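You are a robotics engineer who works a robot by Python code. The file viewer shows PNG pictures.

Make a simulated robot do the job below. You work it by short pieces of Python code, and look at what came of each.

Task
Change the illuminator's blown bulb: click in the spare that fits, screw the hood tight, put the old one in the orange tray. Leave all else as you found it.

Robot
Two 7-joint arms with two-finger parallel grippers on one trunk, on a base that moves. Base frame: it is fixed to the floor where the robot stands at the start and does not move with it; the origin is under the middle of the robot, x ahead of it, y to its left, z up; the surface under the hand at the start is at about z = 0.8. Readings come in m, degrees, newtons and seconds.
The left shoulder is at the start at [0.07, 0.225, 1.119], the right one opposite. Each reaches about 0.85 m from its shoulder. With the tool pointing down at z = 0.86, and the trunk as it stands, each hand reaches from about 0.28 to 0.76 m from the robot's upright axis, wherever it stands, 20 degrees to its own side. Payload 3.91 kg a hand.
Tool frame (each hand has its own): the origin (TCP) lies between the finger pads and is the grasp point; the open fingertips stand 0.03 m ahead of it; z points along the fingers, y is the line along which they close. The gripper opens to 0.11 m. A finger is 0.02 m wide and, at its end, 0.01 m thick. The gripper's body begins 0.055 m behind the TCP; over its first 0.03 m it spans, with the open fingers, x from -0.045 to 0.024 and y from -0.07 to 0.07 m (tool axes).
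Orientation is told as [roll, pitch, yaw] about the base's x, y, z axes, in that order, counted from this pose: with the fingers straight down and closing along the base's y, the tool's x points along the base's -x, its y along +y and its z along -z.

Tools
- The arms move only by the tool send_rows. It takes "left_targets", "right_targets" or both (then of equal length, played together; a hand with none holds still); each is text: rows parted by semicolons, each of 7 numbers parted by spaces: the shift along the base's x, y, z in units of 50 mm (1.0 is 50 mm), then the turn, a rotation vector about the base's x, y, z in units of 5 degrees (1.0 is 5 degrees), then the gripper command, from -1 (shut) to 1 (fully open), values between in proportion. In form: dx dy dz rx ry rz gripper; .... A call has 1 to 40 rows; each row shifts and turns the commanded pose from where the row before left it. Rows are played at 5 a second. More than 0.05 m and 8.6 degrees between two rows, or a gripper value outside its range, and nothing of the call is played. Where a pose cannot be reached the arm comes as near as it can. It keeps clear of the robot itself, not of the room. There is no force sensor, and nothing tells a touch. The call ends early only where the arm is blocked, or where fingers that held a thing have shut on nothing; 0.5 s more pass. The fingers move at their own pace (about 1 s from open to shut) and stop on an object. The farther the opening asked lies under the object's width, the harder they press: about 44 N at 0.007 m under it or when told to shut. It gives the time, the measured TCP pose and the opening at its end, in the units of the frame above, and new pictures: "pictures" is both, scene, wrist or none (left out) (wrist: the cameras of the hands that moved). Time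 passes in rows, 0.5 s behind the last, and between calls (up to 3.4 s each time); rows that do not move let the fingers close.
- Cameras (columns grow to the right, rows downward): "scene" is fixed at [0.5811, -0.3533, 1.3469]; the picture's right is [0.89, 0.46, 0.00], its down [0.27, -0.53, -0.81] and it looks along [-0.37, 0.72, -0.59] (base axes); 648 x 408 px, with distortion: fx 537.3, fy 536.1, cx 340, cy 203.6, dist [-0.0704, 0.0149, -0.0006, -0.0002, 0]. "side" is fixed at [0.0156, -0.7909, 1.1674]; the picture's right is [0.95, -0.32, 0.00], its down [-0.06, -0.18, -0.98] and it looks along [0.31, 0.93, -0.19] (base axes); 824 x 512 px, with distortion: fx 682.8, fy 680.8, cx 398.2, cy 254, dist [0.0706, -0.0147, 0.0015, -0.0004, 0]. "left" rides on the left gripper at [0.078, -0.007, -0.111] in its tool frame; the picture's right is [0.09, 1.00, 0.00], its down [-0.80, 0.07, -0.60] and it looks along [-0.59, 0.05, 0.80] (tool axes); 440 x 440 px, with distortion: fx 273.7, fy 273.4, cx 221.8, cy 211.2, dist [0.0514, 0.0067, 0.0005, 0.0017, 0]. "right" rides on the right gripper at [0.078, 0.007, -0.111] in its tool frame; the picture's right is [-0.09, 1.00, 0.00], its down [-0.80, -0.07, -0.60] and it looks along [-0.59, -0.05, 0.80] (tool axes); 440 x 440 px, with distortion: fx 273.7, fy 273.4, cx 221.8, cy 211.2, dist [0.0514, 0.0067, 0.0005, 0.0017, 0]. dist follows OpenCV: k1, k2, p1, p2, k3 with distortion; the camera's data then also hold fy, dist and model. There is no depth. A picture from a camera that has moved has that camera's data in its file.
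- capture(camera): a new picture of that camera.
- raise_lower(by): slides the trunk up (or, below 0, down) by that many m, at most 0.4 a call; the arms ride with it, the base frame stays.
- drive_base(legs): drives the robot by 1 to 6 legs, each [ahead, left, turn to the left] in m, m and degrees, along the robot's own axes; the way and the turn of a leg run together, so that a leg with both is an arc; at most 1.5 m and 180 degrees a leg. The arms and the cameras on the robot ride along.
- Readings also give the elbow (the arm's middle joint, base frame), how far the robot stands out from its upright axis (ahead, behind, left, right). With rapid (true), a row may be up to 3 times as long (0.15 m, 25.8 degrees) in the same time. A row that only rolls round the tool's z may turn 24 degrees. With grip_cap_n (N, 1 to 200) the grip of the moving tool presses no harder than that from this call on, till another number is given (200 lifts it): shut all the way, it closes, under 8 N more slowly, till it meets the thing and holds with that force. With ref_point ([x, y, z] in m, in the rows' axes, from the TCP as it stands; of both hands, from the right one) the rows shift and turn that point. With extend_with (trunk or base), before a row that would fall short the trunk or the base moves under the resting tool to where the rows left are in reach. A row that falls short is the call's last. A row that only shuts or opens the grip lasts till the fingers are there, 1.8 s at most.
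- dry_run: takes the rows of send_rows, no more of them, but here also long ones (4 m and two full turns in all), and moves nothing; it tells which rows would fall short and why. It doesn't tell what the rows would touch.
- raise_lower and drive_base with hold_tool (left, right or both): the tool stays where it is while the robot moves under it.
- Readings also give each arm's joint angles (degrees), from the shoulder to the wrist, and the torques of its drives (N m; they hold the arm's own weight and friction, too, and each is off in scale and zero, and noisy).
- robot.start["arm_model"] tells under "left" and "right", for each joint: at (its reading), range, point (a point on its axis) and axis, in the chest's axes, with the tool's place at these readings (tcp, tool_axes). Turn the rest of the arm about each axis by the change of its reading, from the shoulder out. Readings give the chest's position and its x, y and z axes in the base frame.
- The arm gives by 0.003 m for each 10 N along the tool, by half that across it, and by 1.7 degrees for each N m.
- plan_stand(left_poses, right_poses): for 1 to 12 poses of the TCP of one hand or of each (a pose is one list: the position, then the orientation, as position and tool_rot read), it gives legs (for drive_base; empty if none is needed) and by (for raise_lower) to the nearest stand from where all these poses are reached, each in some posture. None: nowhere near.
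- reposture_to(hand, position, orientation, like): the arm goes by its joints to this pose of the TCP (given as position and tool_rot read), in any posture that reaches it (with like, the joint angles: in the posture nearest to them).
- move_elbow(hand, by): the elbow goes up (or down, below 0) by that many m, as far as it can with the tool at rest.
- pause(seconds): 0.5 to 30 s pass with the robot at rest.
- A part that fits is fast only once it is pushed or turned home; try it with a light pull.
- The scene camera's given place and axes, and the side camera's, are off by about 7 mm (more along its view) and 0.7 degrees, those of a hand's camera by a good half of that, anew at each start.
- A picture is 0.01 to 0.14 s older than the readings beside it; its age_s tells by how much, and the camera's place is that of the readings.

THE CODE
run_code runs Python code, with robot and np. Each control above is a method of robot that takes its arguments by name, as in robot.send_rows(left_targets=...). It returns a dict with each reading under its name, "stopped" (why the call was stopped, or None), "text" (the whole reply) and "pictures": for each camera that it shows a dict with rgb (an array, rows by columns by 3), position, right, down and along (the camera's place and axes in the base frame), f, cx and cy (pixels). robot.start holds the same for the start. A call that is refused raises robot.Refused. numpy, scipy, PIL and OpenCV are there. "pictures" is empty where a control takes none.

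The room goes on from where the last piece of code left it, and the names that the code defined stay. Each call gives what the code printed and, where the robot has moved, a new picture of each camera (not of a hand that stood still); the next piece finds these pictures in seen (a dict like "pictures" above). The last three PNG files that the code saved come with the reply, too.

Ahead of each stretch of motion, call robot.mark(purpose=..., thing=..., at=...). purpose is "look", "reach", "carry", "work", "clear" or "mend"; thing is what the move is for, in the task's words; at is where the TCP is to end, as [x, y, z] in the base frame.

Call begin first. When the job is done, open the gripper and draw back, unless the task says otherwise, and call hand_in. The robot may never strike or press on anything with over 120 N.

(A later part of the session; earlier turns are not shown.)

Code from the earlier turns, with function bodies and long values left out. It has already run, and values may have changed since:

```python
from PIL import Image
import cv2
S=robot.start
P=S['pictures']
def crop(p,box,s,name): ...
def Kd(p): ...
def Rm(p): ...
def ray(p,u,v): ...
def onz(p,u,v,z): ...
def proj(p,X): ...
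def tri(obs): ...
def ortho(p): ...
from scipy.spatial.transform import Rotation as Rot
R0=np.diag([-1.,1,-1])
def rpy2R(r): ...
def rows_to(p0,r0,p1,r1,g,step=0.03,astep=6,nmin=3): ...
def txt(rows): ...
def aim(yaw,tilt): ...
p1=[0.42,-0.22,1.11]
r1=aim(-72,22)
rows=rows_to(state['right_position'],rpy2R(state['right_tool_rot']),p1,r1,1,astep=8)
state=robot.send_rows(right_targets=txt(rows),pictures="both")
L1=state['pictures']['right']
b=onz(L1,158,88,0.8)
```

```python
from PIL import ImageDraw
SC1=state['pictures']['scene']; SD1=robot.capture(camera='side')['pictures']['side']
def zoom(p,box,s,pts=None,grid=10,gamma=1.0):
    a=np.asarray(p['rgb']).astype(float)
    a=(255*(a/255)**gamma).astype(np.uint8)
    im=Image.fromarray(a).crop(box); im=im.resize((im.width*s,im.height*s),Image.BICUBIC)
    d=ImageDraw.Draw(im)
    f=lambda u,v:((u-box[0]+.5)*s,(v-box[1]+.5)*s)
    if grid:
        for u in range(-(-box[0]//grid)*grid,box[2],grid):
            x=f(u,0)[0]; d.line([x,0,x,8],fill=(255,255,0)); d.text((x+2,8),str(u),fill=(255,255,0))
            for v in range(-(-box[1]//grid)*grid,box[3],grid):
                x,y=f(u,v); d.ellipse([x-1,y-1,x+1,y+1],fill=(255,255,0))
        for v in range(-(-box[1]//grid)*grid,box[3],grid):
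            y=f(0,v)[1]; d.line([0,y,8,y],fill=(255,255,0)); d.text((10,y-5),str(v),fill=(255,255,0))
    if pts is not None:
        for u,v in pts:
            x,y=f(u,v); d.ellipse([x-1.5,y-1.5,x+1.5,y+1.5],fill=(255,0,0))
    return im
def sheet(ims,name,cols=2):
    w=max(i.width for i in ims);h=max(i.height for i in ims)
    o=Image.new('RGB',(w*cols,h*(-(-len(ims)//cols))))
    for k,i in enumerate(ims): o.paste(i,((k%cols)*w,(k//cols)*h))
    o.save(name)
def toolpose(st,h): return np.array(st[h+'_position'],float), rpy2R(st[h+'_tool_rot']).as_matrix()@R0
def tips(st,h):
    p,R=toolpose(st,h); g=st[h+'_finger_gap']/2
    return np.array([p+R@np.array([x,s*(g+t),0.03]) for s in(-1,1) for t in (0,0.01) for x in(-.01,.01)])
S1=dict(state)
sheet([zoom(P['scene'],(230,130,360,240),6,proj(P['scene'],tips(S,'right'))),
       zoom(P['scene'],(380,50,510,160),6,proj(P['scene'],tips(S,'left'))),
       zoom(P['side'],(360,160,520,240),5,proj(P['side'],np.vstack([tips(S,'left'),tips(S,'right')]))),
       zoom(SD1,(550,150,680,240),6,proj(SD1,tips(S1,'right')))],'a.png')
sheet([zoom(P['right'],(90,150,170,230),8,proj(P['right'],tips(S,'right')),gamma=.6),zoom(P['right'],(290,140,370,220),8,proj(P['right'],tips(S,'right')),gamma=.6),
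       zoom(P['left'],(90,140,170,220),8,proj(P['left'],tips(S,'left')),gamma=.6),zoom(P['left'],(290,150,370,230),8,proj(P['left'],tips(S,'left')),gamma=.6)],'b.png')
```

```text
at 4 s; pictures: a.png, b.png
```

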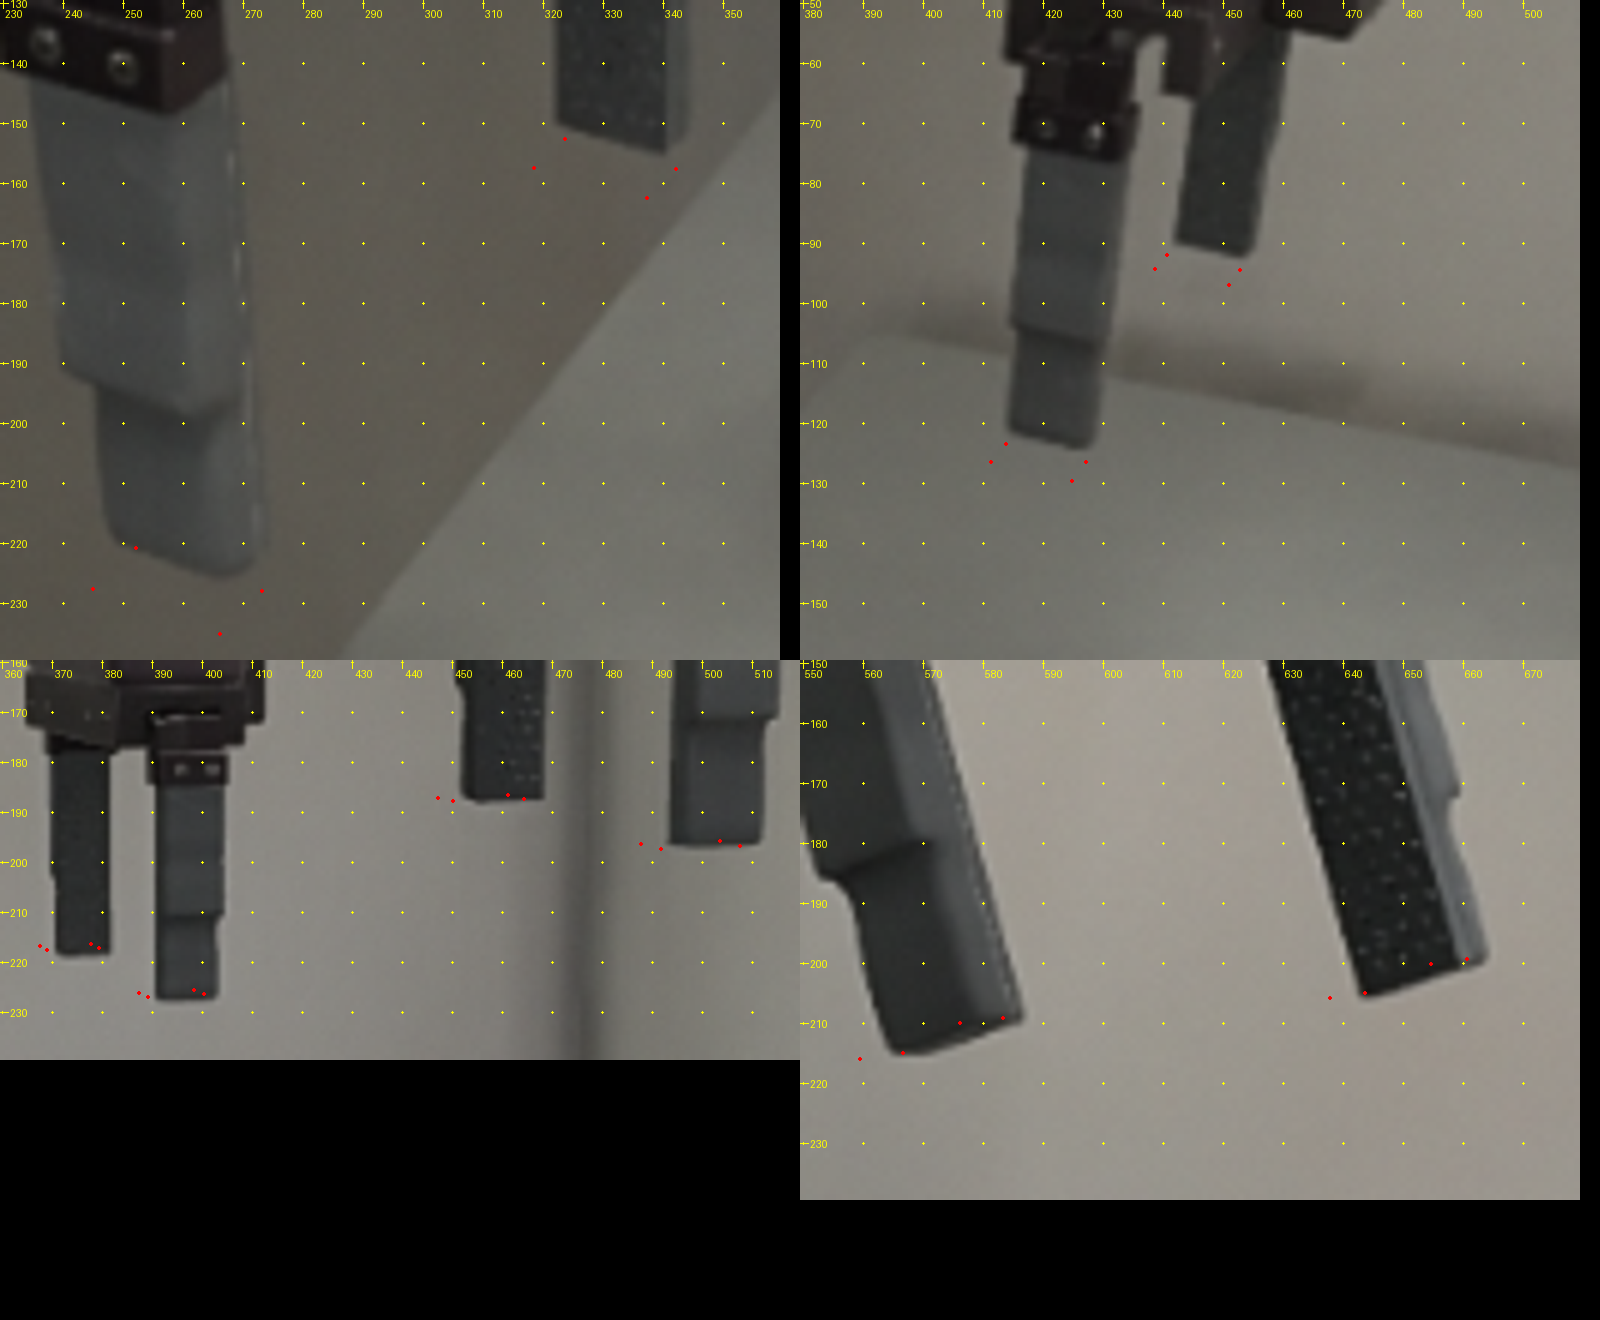

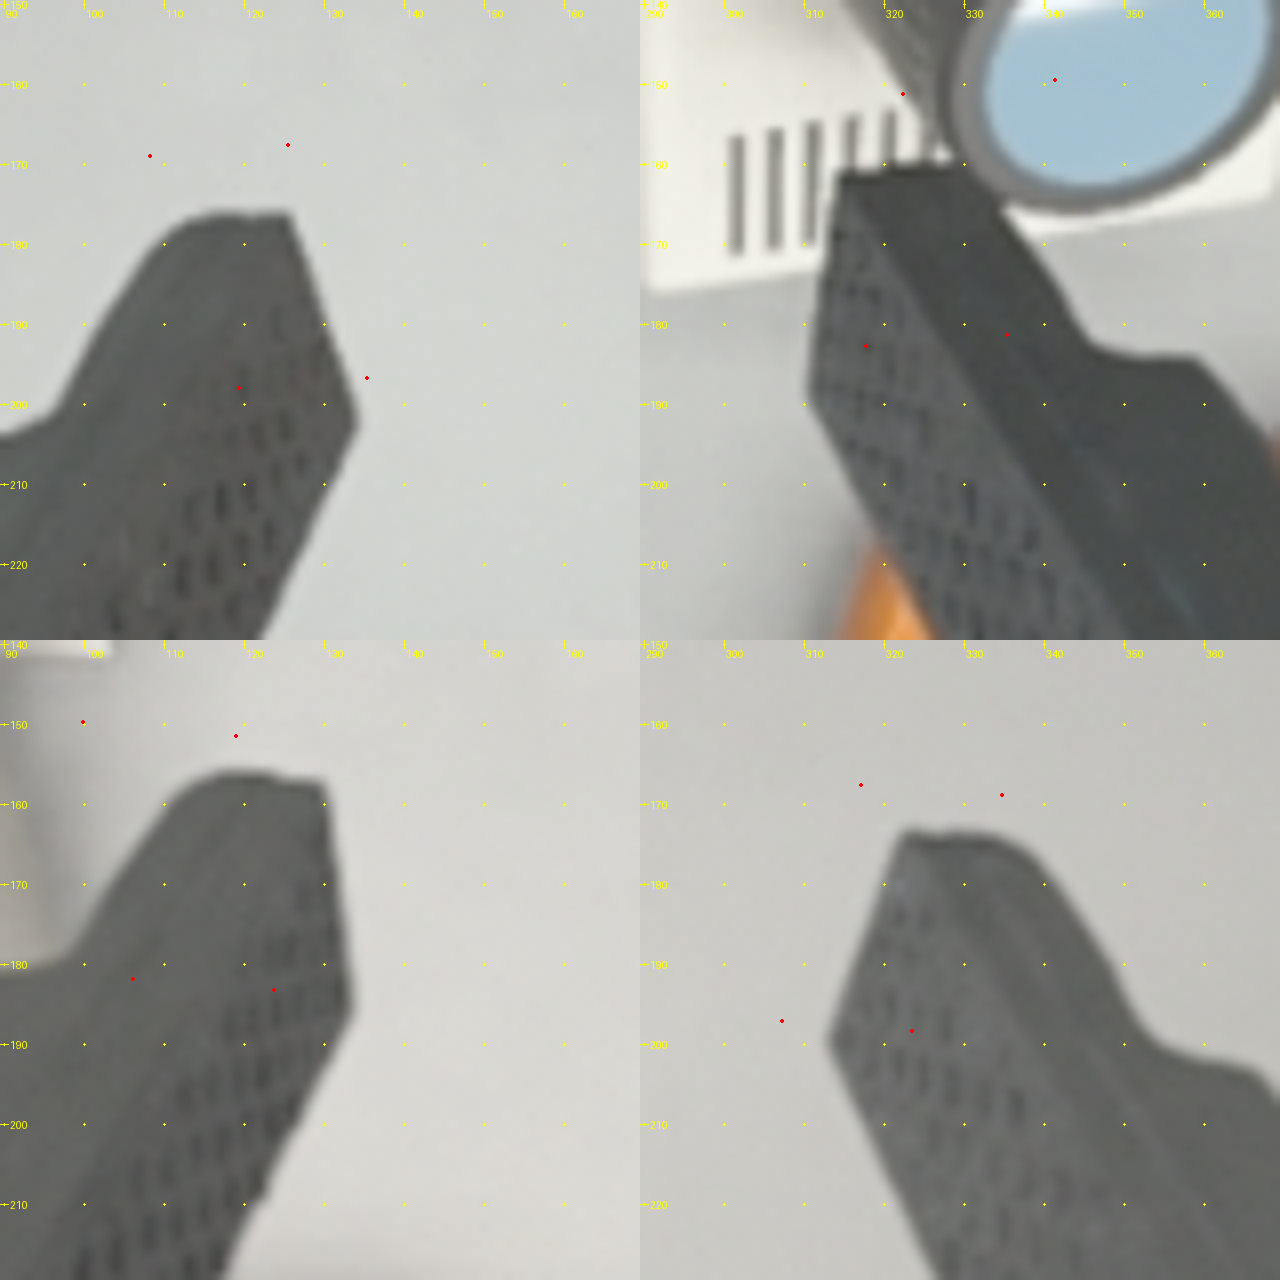

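```python
sheet([zoom(P['scene'],(335,230,480,370),7),zoom(P['right'],(260,50,400,185),7)],'a.png')
sheet([zoom(P['left'],(0,70,115,205),7),zoom(P['side'],(405,280,545,395),7)],'b.png')
sheet([zoom(P['right'],(70,65,235,150),6),zoom(P['side'],(460,390,625,492),6),zoom(P['scene'],(275,365,360,408),8)],'c.png')
def lens(p,box):
    a=np.asarray(p['rgb']).astype(np.float32)[box[1]:box[3],box[0]:box[2]]
    s=8; A=cv2.resize(a,None,fx=s,fy=s,interpolation=cv2.INTER_CUBIC)
    blue=(A[...,2]-A[...,0]>35)
    hi=np.median(A[...,2][blue]); m=(A[...,2]>(hi+50)/2).astype(np.uint8)
    n,lab=cv2.connectedComponents(m); k=np.bincount(lab[blue&(m>0)]).argmax()
    c=max(cv2.findContours((lab==k).astype(np.uint8),cv2.RETR_EXTERNAL,cv2.CHAIN_APPROX_NONE)[0],key=len)[:,0]
    return (c+.5)/s-.5+np.array(box[:2])
def circfit(Q):
    A=np.c_[2*Q[:,0],2*Q[:,1],np.ones(len(Q))]; s=np.linalg.lstsq(A,(Q[:,:2]**2).sum(1),rcond=None)[0]
    r=np.sqrt(s[2]+s[0]**2+s[1]**2); return s[:2],r,np.std(np.linalg.norm(Q[:,:2]-s[:2],axis=1))
LC={}
for k,box in [('scene',(390,232,440,270)),('side',(450,285,495,305)),('right',(322,122,380,170))]:
    c=lens(P[k],box); Q=np.array([onz(P[k],u,v,0.912) for u,v in c[::4]]); f=circfit(Q); LC[k]=proj(P[k],[*f[0],0.912])[0]; print(k,f,LC[k])
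```

```text
scene (array([0.43716147, 0.1306059 ]), np.float64(0.02041015018183744), np.float64(0.000252874553534212)) [415.35961126 250.66362714]
side (array([0.43826093, 0.11020332]), np.float64(0.020738131264806278), np.float64(0.0009524399903141043)) [472.99346015 293.95496903]
right (array([0.44335912, 0.11719021]), np.float64(0.019955959611549536), np.float64(0.00021560622299884402)) [350.02791277 147.44269606]
at 4 s; pictures: b.png, c.png
```

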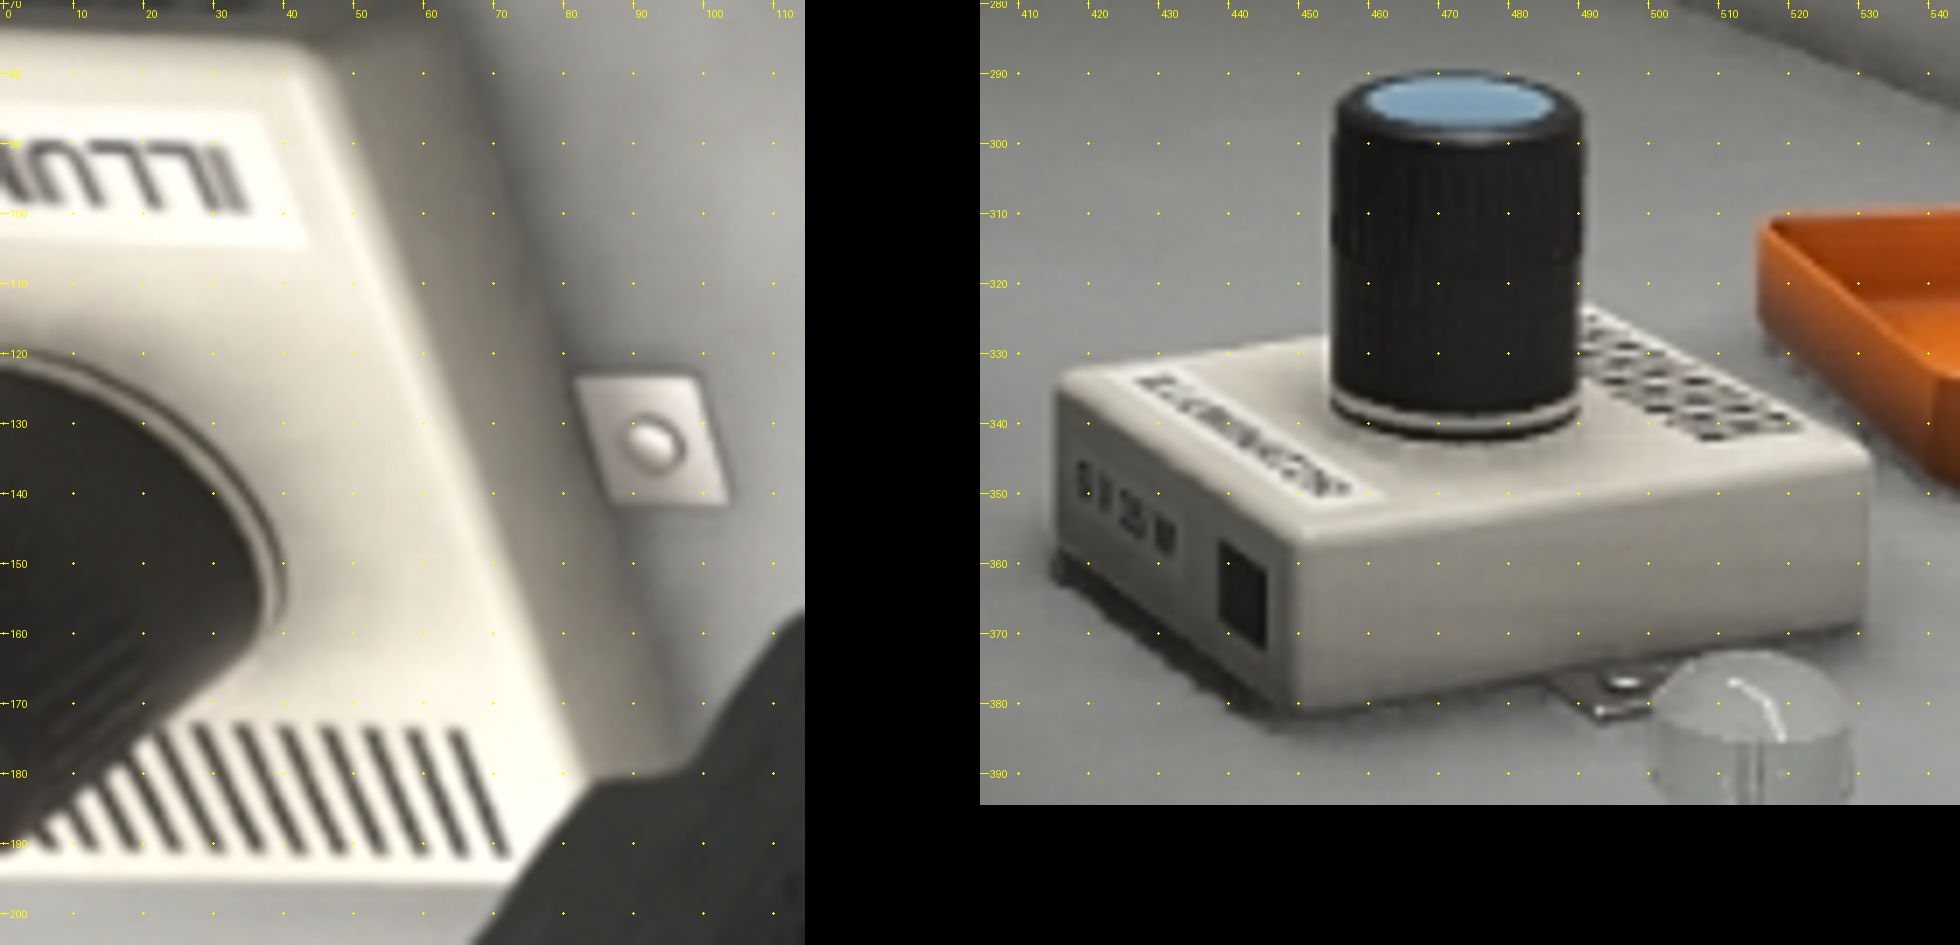

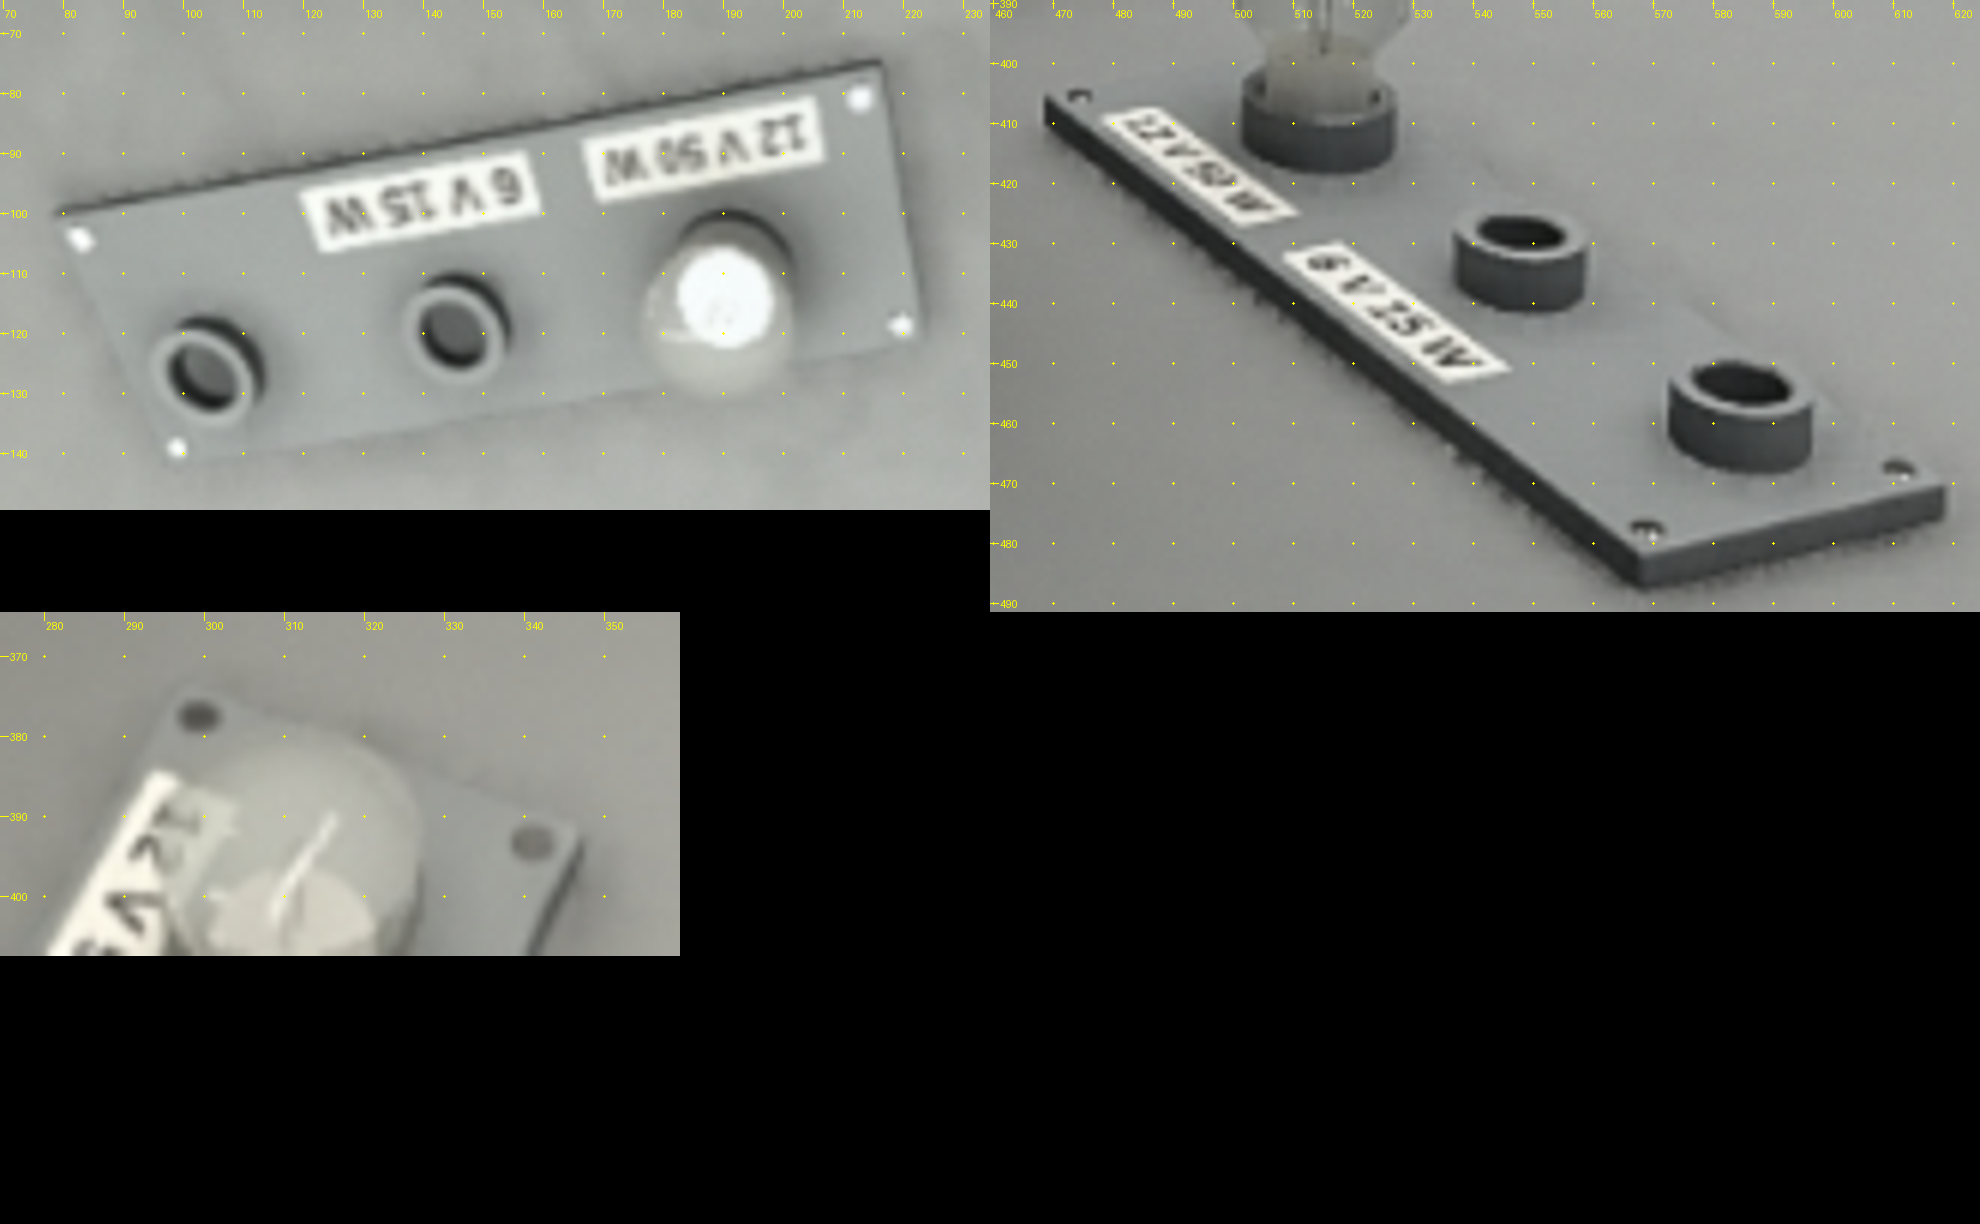

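View /workdir/runs/start0/a.png

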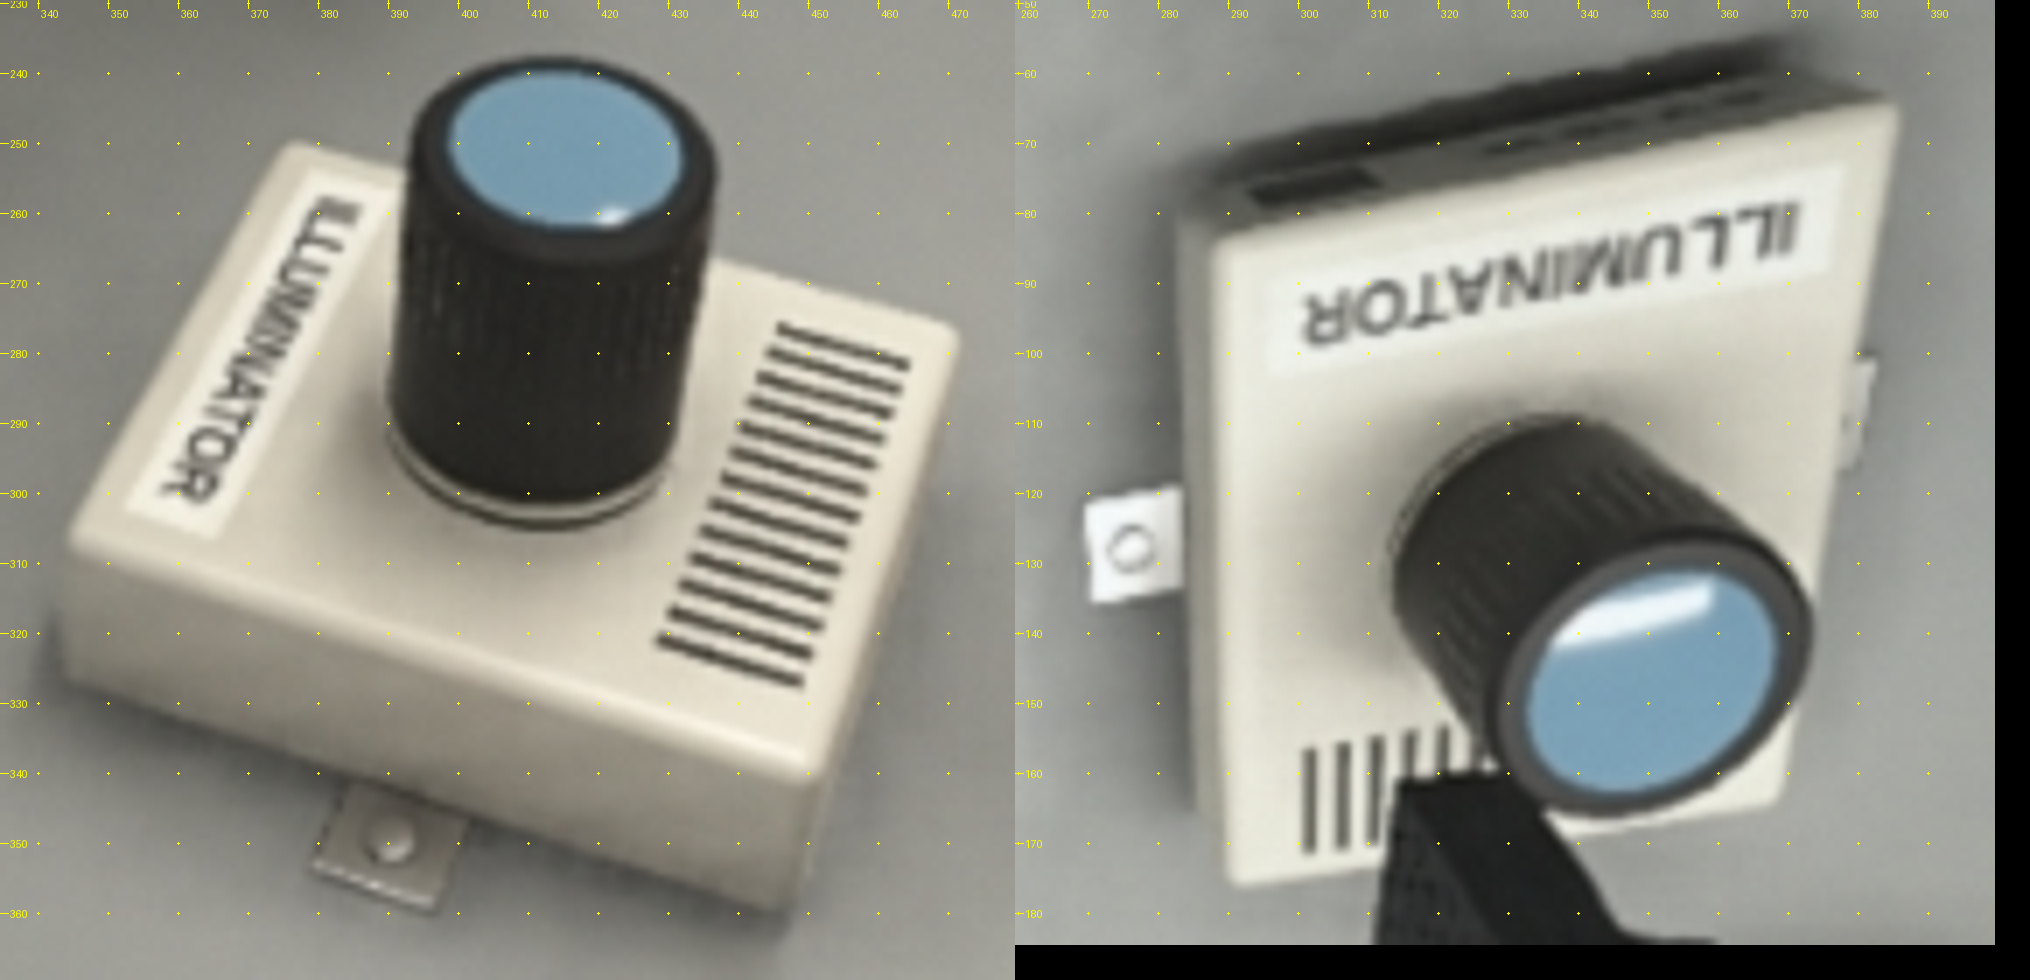

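```python
from scipy.optimize import least_squares
CAMS=['scene','side','left','right']
def corr(p,c):
    R=Rm(p); U,_,Vt=np.linalg.svd(R); R=U@Vt
    q=dict(p); q['position']=np.array(p['position'])+R.T@c[:3]
    R2=Rot.from_rotvec(c[3:]).as_matrix()@R
    q['right'],q['down'],q['along']=R2; return q
FO=[] # cam,pic,state,hand,sx,sy,uv
for sx,sy,uv in [(1,-1,(125.7,176.0)),(-1,-1,(134.6,202.5)),(1,1,(314.0,160.7)),(-1,1,(310.3,188.8))]: FO.append(('right',P['right'],S,'right',sx,sy,uv))
for sx,sy,uv in [(1,-1,(130.1,157.2)),(-1,-1,(133.8,185.5)),(1,1,(322.0,173.2)),(-1,1,(312.8,199.7))]: FO.append(('left',P['left'],S,'left',sx,sy,uv))
FO+=[('scene',P['scene'],S,'right',1,1,(322.0,150.3)),('scene',P['scene'],S,'right',-1,1,(340.3,155.3)),('scene',P['scene'],S,'left',1,1,(441.8,89.9)),('scene',P['scene'],S,'left',-1,1,(454.3,92.6)),
('side',P['side'],S,'right',-1,1,(468.5,187.5)),('side',P['side'],S,'left',-1,1,(381.6,218.4)),('side',SD1,S1,'right',1,1,(643.3,205.8)),('side',SD1,S1,'right',-1,1,(659.3,200.9)),('side',SD1,S1,'right',-1,-1,(587,209.5))]
WO=[]
def add(name,**kw):
    for k,uv in kw.items(): WO.append((name,k,P[k],uv))
add('lens',**LC)
add('tab',scene=(390.5,349.5),right=(276.2,127.8),side=(496.7,377.2))
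add('v1a',scene=(428.2,321),right=(301.7,156.3)); add('v1b',scene=(449.5,327.2),right=(301.7,171.5))
add('v2a',scene=(445.5,276.4),left=(64.5,173.7)); add('v2b',scene=(464.6,281.7),left=(71.7,192.2))
add('lab1',scene=(379.3,253.7),right=(378.3,72.7),left=(36.4,85.7))
add('lab2',right=(375.6,88),left=(44,105.2))
add('lab3',scene=(352.2,302.6),right=(295.3,88.8),side=(452.5,352.2)); add('lab4',scene=(365.2,306.7),right=(295.5,103.6),side=(463,350.6))
add('s1',scene=(299.3,377.6),right=(212.8,80.9),side=(474.4,405.6)); add('s2',scene=(341,393.4),right=(219.6,118.7))
add('s3',right=(82.8,104.3),side=(568.9,477.8)); add('s4',right=(99,139),side=(611,467.8))
add('h2',right=(145.2,120),side=(548,428.3)); add('h3',right=(103.3,127),side=(584.8,453.3))
add('l6a',right=(119.3,96.3),side=(535.8,453.4)); add('l6b',right=(159.6,99.9),side=(517,429.6))
SAMEZ=[['v1a','v1b','v2a','v2b','lab1','lab2','lab3','lab4'],['s1','s2','s3','s4'],['h2','h3']]
CAL={k:np.zeros(6) for k in CAMS}
def BA():
    global CAL,W,FP
    names=sorted({o[0] for o in WO})
    X0=[tri([(o[2],*o[3]) for o in WO if o[0]==n])[0] for n in names]
    def un(x): return {k:x[6*i:6*i+6] for i,k in enumerate(CAMS)},x[24:27],dict(zip(names,x[27:].reshape(-1,3)))
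    def res(x):
        C,f,Wd=un(x); r=[]
        for k in CAMS:
            s=1 if k in('scene','side') else .6
            r+=list(C[k][:3]/(np.array([.005,.005,.008])*s))+list(C[k][3:]/(np.radians(.5)*s))
        r+=list((f-[.01,.03,0])/[.002,.002,.001])
        for k,p,st,h,sx,sy,uv in FO:
            t,R=toolpose(st,h); X=t+R@np.array([sx*f[0],sy*(st[h+'_finger_gap']/2+f[2]),f[1]])
            r+=list((proj(corr(p,C[k]),X)[0]-uv)/.5)
        for n,k,p,uv in WO: r+=list((proj(corr(p,C[k]),Wd[n])[0]-uv)/.4)
        for g in SAMEZ:
            z=np.array([Wd[n][2] for n in g]); r+=list((z-z.mean())/.0003)
        return np.array(r)
    s=least_squares(res,np.r_[np.zeros(24),.01,.03,0,np.ravel(X0)],x_scale=.001,loss='soft_l1',f_scale=2)
    CAL,FP,W=un(s.x); sd=un(np.sqrt(np.diag(np.linalg.inv(s.jac.T@s.jac))))[2]
    print('rms',np.sqrt(np.mean(s.fun**2)),'max',np.abs(s.fun).max(),'finger',FP)
    for k in CAMS: print(k,(CAL[k][:3]*1e3).round(1),np.degrees(CAL[k][3:]).round(2))
    for n in names: print(n,W[n].round(4),(sd[n]*1e3).round(1))
np.set_printoptions(suppress=True,precision=4)
BA()
def C(k,p): return corr(p,CAL[k])
def circ(c,r,z,n=36): 
    a=np.linspace(0,2*np.pi,n,endpoint=False); return np.c_[c[0]+r*np.cos(a),c[1]+r*np.sin(a),np.full(n,z)]
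H=W['lens']; zt=W['v1a'][2]
M=np.vstack([circ(H,.026,H[2]-.003),circ(H,.026,zt)])
sheet([zoom(P['scene'],(370,230,450,320),9,proj(C('scene',P['scene']),M)),zoom(P['side'],(435,275,515,365),9,proj(C('side',P['side']),M))],'a.png')
```

```text
rms 0.5085692377055023 max 2.010257100290504 finger [0.0096 0.0289 0.0008]
scene [-1.3  1.6 -1.3] [0.44 0.07 0.84]
side [-3.7  0.3 -0.3] [-0.14  0.09 -0.  ]
left [-4.  -1.5 -7.6] [0.24 0.16 0.23]
right [ 2.5 -1.9 -9.6] [-0.25  0.04 -0.06]
h2 [ 0.4106 -0.1445  0.819 ] [0.9 1.1 2. ]
h3 [ 0.416  -0.2094  0.8191] [1.  1.2 2. ]
l6a [ 0.3775 -0.1756  0.8085] [0.9 1.1 2. ]
l6b [ 0.3859 -0.1185  0.8093] [0.9 1.  2. ]
lab1 [0.3741 0.1686 0.8428] [0.6 0.8 1.9]
lab2 [0.3919 0.17   0.8428] [0.6 0.8 1.9]
lab3 [0.382  0.0684 0.8428] [0.7 0.7 1.9]
lab4 [0.3998 0.07   0.8428] [0.7 0.7 1.9]
lens [0.4387 0.1235 0.9109] [0.6 0.7 1.8]
s1 [ 0.3679 -0.039   0.8087] [0.8 0.8 2. ]
s2 [ 0.4208 -0.0347  0.8087] [0.8 0.9 2. ]
s3 [ 0.3837 -0.2314  0.8086] [1.  1.3 2. ]
s4 [ 0.4365 -0.2272  0.8087] [1.  1.3 2. ]
tab [0.4448 0.0521 0.8043] [0.8 0.9 2. ]
v1a [0.4779 0.085  0.8428] [0.7 0.9 1.9]
v1b [0.5042 0.0875 0.8428] [0.8 0.9 1.9]
v2a [0.4711 0.1695 0.8427] [0.7 0.9 1.9]
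v2b [0.497  0.1718 0.8428] [0.7 1.  1.9]
at 4 s; pictures: a.png
```

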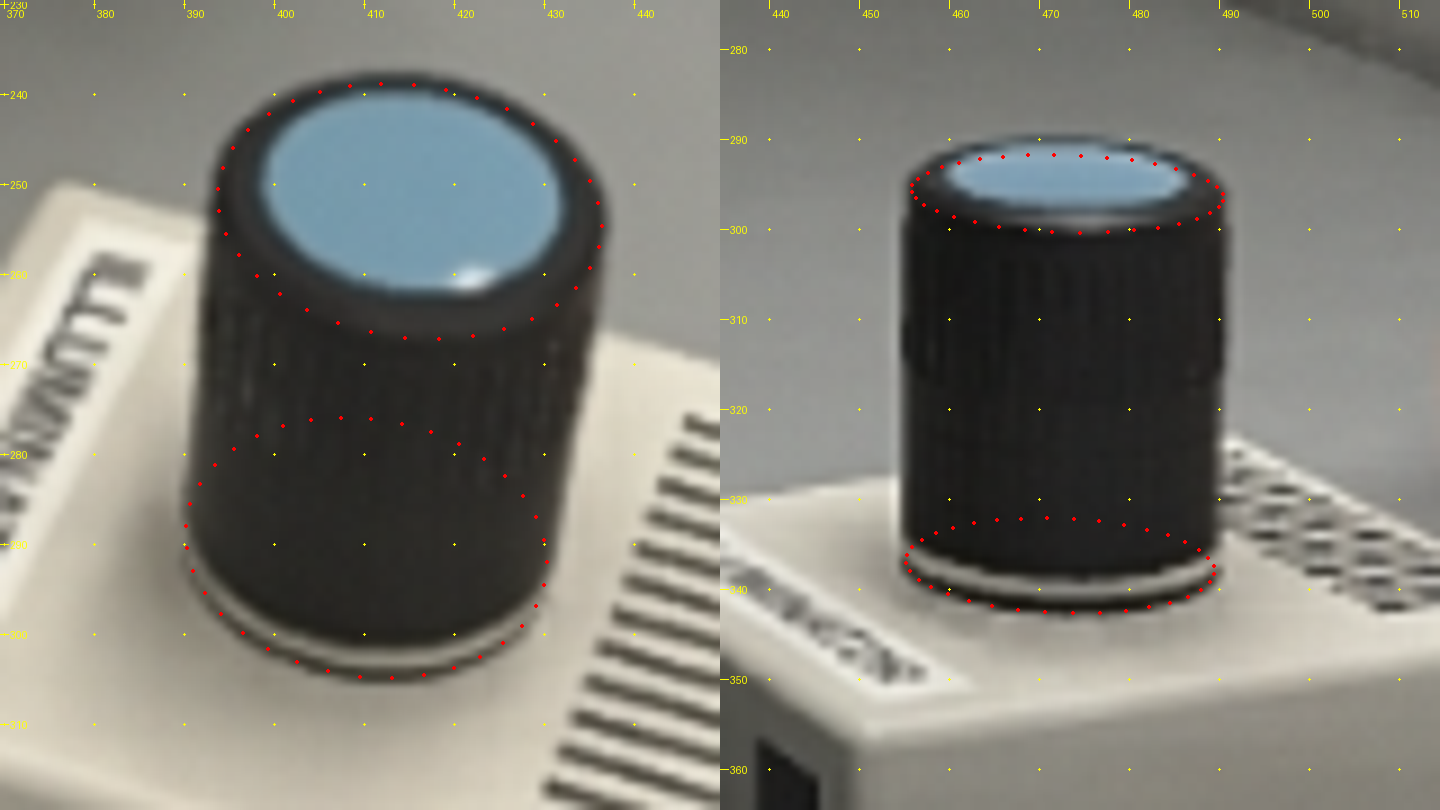

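```python
def prof(n,ramp=3):
    w=np.minimum(1,np.minimum(np.arange(1,n+1),np.arange(n,0,-1))/(ramp+.5)); return w/w.sum()
def gv(gap): return float(np.clip(gap/0.055-1,-1,1))
def seg(d,dyaw,g,step=0.03,astep=8.4,n=None,ramp=3):
    d=np.array(d,float)
    if n is None:
        n=1
        while prof(n,ramp).max()*np.linalg.norm(d)>step or prof(n,ramp).max()*abs(dyaw)>astep: n+=1
    return [list(d*k/0.05)+[0,0,dyaw*k/5,g] for k in prof(n,ramp)]
pL=np.array(state['left_position'])
for yaw in (-270,-300,-315,-330):
    d=np.array([H[0],H[1],0.965])-pL
    rows=[list(d/.05)+[0,0,yaw/5,1],[0,0,-.06/.05,0,0,0,1],[0,0,0,0,0,300/5,1]]+[[0,0,0,0,0,2,1]]*6
    print(yaw,robot.dry_run(left_targets=txt(rows))['text'])
```

```text
-270 left hand would fall short: row 3, 4, 5, 6, 7, 8, 9 (row 3: joint 1, 2, 7 at its end (1 is at the shoulder); short by 0.001 m and 22.0 degrees; another posture of the arm reaches the last pose; with extend_with the robot looks for a place from which the rows are in reach)
-300 left hand would fall short: row 5, 6, 7, 8, 9 (row 5: joint 1, 2, 7 at its end (1 is at the shoulder); short by 0.002 m and 12.0 degrees; another posture of the arm reaches the last pose; with extend_with the robot looks for a place from which the rows are in reach)
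-315 left hand would fall short: row 6, 7, 8, 9 (row 6: joint 1, 2, 7 at its end (1 is at the shoulder); short by 0.002 m and 7.0 degrees; another posture of the arm reaches the last pose; with extend_with the robot looks for a place from which the rows are in reach)
-330 left hand would fall short: row 8, 9 (row 8: joint 1, 2, 7 at its end (1 is at the shoulder); short by 0.002 m and 12.0 degrees; another posture of the arm reaches the last pose; with extend_with the robot looks for a place from which the rows are in reach)
at 4 s; pictures: scene, side
```

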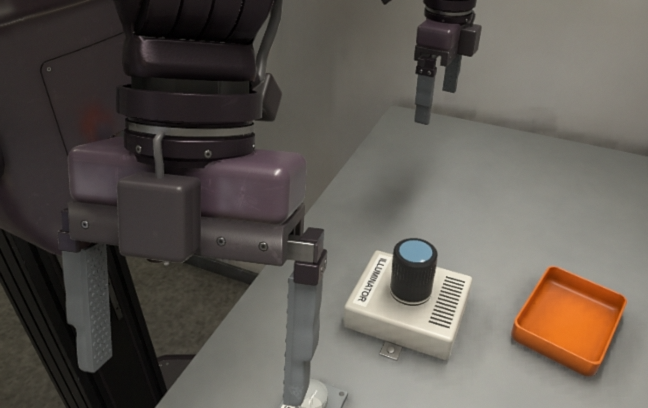

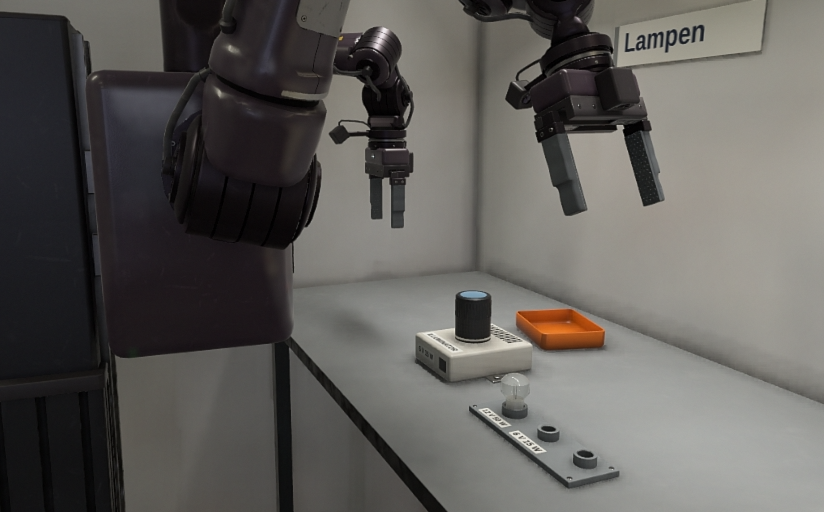

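```python
def brief(st,hs=('left','right')):
    print('t',st['t'],'stopped',st['stopped'])
    for h in hs:
        print(h,np.array(st[h+'_position']),st[h+'_tool_rot'],'gap',st[h+'_finger_gap']); print('  q',st[h+'_joint angles'],'\n  tau',st[h+'_joint torques'],'elbow',st[h+'_elbow'])
    for l in st['text'].split('\n'):
        if 'allow' in l or 'short' in l or 'block' in l or 'chest pos' in l: print(l)
LOG=[]
def go(h,rows,**kw):
    global state
    state=robot.send_rows(**{h+'_targets':txt(rows)},**kw); LOG.append(state); brief(state,(h,)); return state
robot.mark(purpose="reach",thing="the hood",at=[float(H[0]),float(H[1]),0.897])
rows=seg(np.array([H[0],H[1],0.965])-pL,-315,gv(0.085),n=40,ramp=2)
print(max(abs(r[5]) for r in rows)*5)
S2=go('left',rows,pictures='both')
```

```text
8.203125
t 12.9 stopped None
left [0.4377 0.1222 0.9622] [0.1, -0.2, 45.2] gap 0.0848
  q [-56.8, 146.7, 71.0, 110.6, -80.5, 25.3, -150.0] 
  tau [13.47, 1.67, 9.81, -4.55, 0.13, -0.09, 0.02] elbow [0.2912, 0.373, 1.2541]
left joints allow a turn about the tool's z of: [20.0, -320.0]
chest position: [0.0038, -0.0008, 1.1186]
at 13 s; pictures: scene, left, side
```

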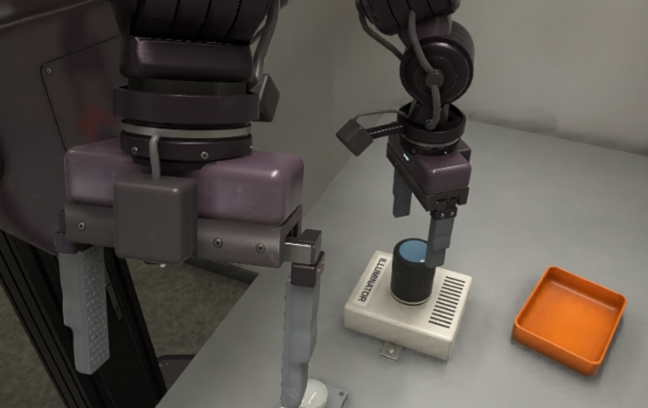

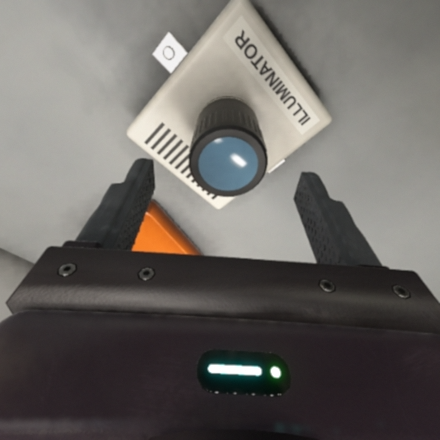

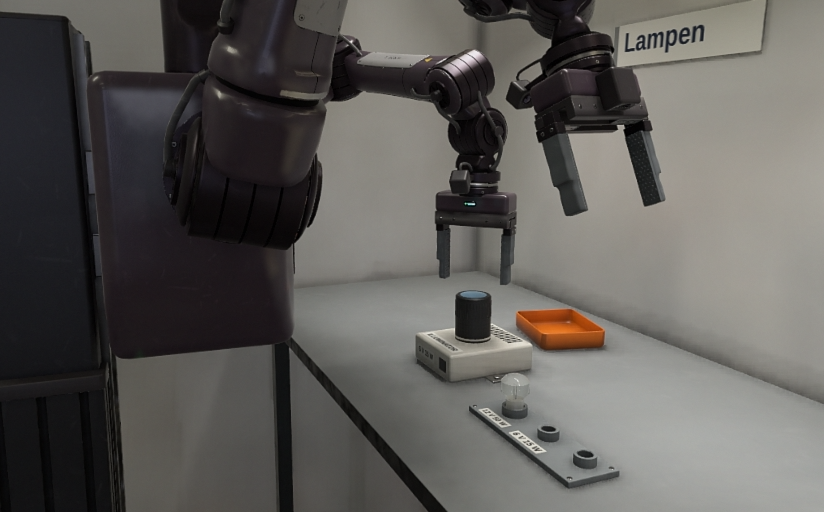

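```python
c=robot.capture(camera='left'); print(c['text']); print(c.keys())
A2={k:seen[k] for k in seen}
print(A2['left']['position'],S2['pictures']['left']['position'],c['pictures']['left']['position'])
pl=C('left',A2['left'])
def tips2(st,h):
    t,R=toolpose(st,h); return np.array([t+R@np.array([sx*FP[0],sy*(st[h+'_finger_gap']/2+FP[2]),FP[1]]) for sy in(-1,1) for sx in (1,-1)])
pts=np.vstack([np.array(list(W.values())),circ(H,.02,H[2]),tips2(S2,'left')])
zoom(A2['left'],(120,0,340,220),6,proj(pl,pts)).save('a.png')
sheet([zoom(A2['scene'],(375,190,465,280),9,proj(C('scene',A2['scene']),tips2(S2,'left'))),zoom(A2['side'],(430,240,520,330),9,proj(C('side',A2['side']),tips2(S2,'left')))],'b.png')
```

```text
taken
dict_keys(['stopped', 'text', 'taken', 'pictures'])
[0.3871 0.0611 1.0736] [0.3871 0.0611 1.0736] [0.3871 0.0611 1.0736]
at 13 s; pictures: a.png, b.png
```

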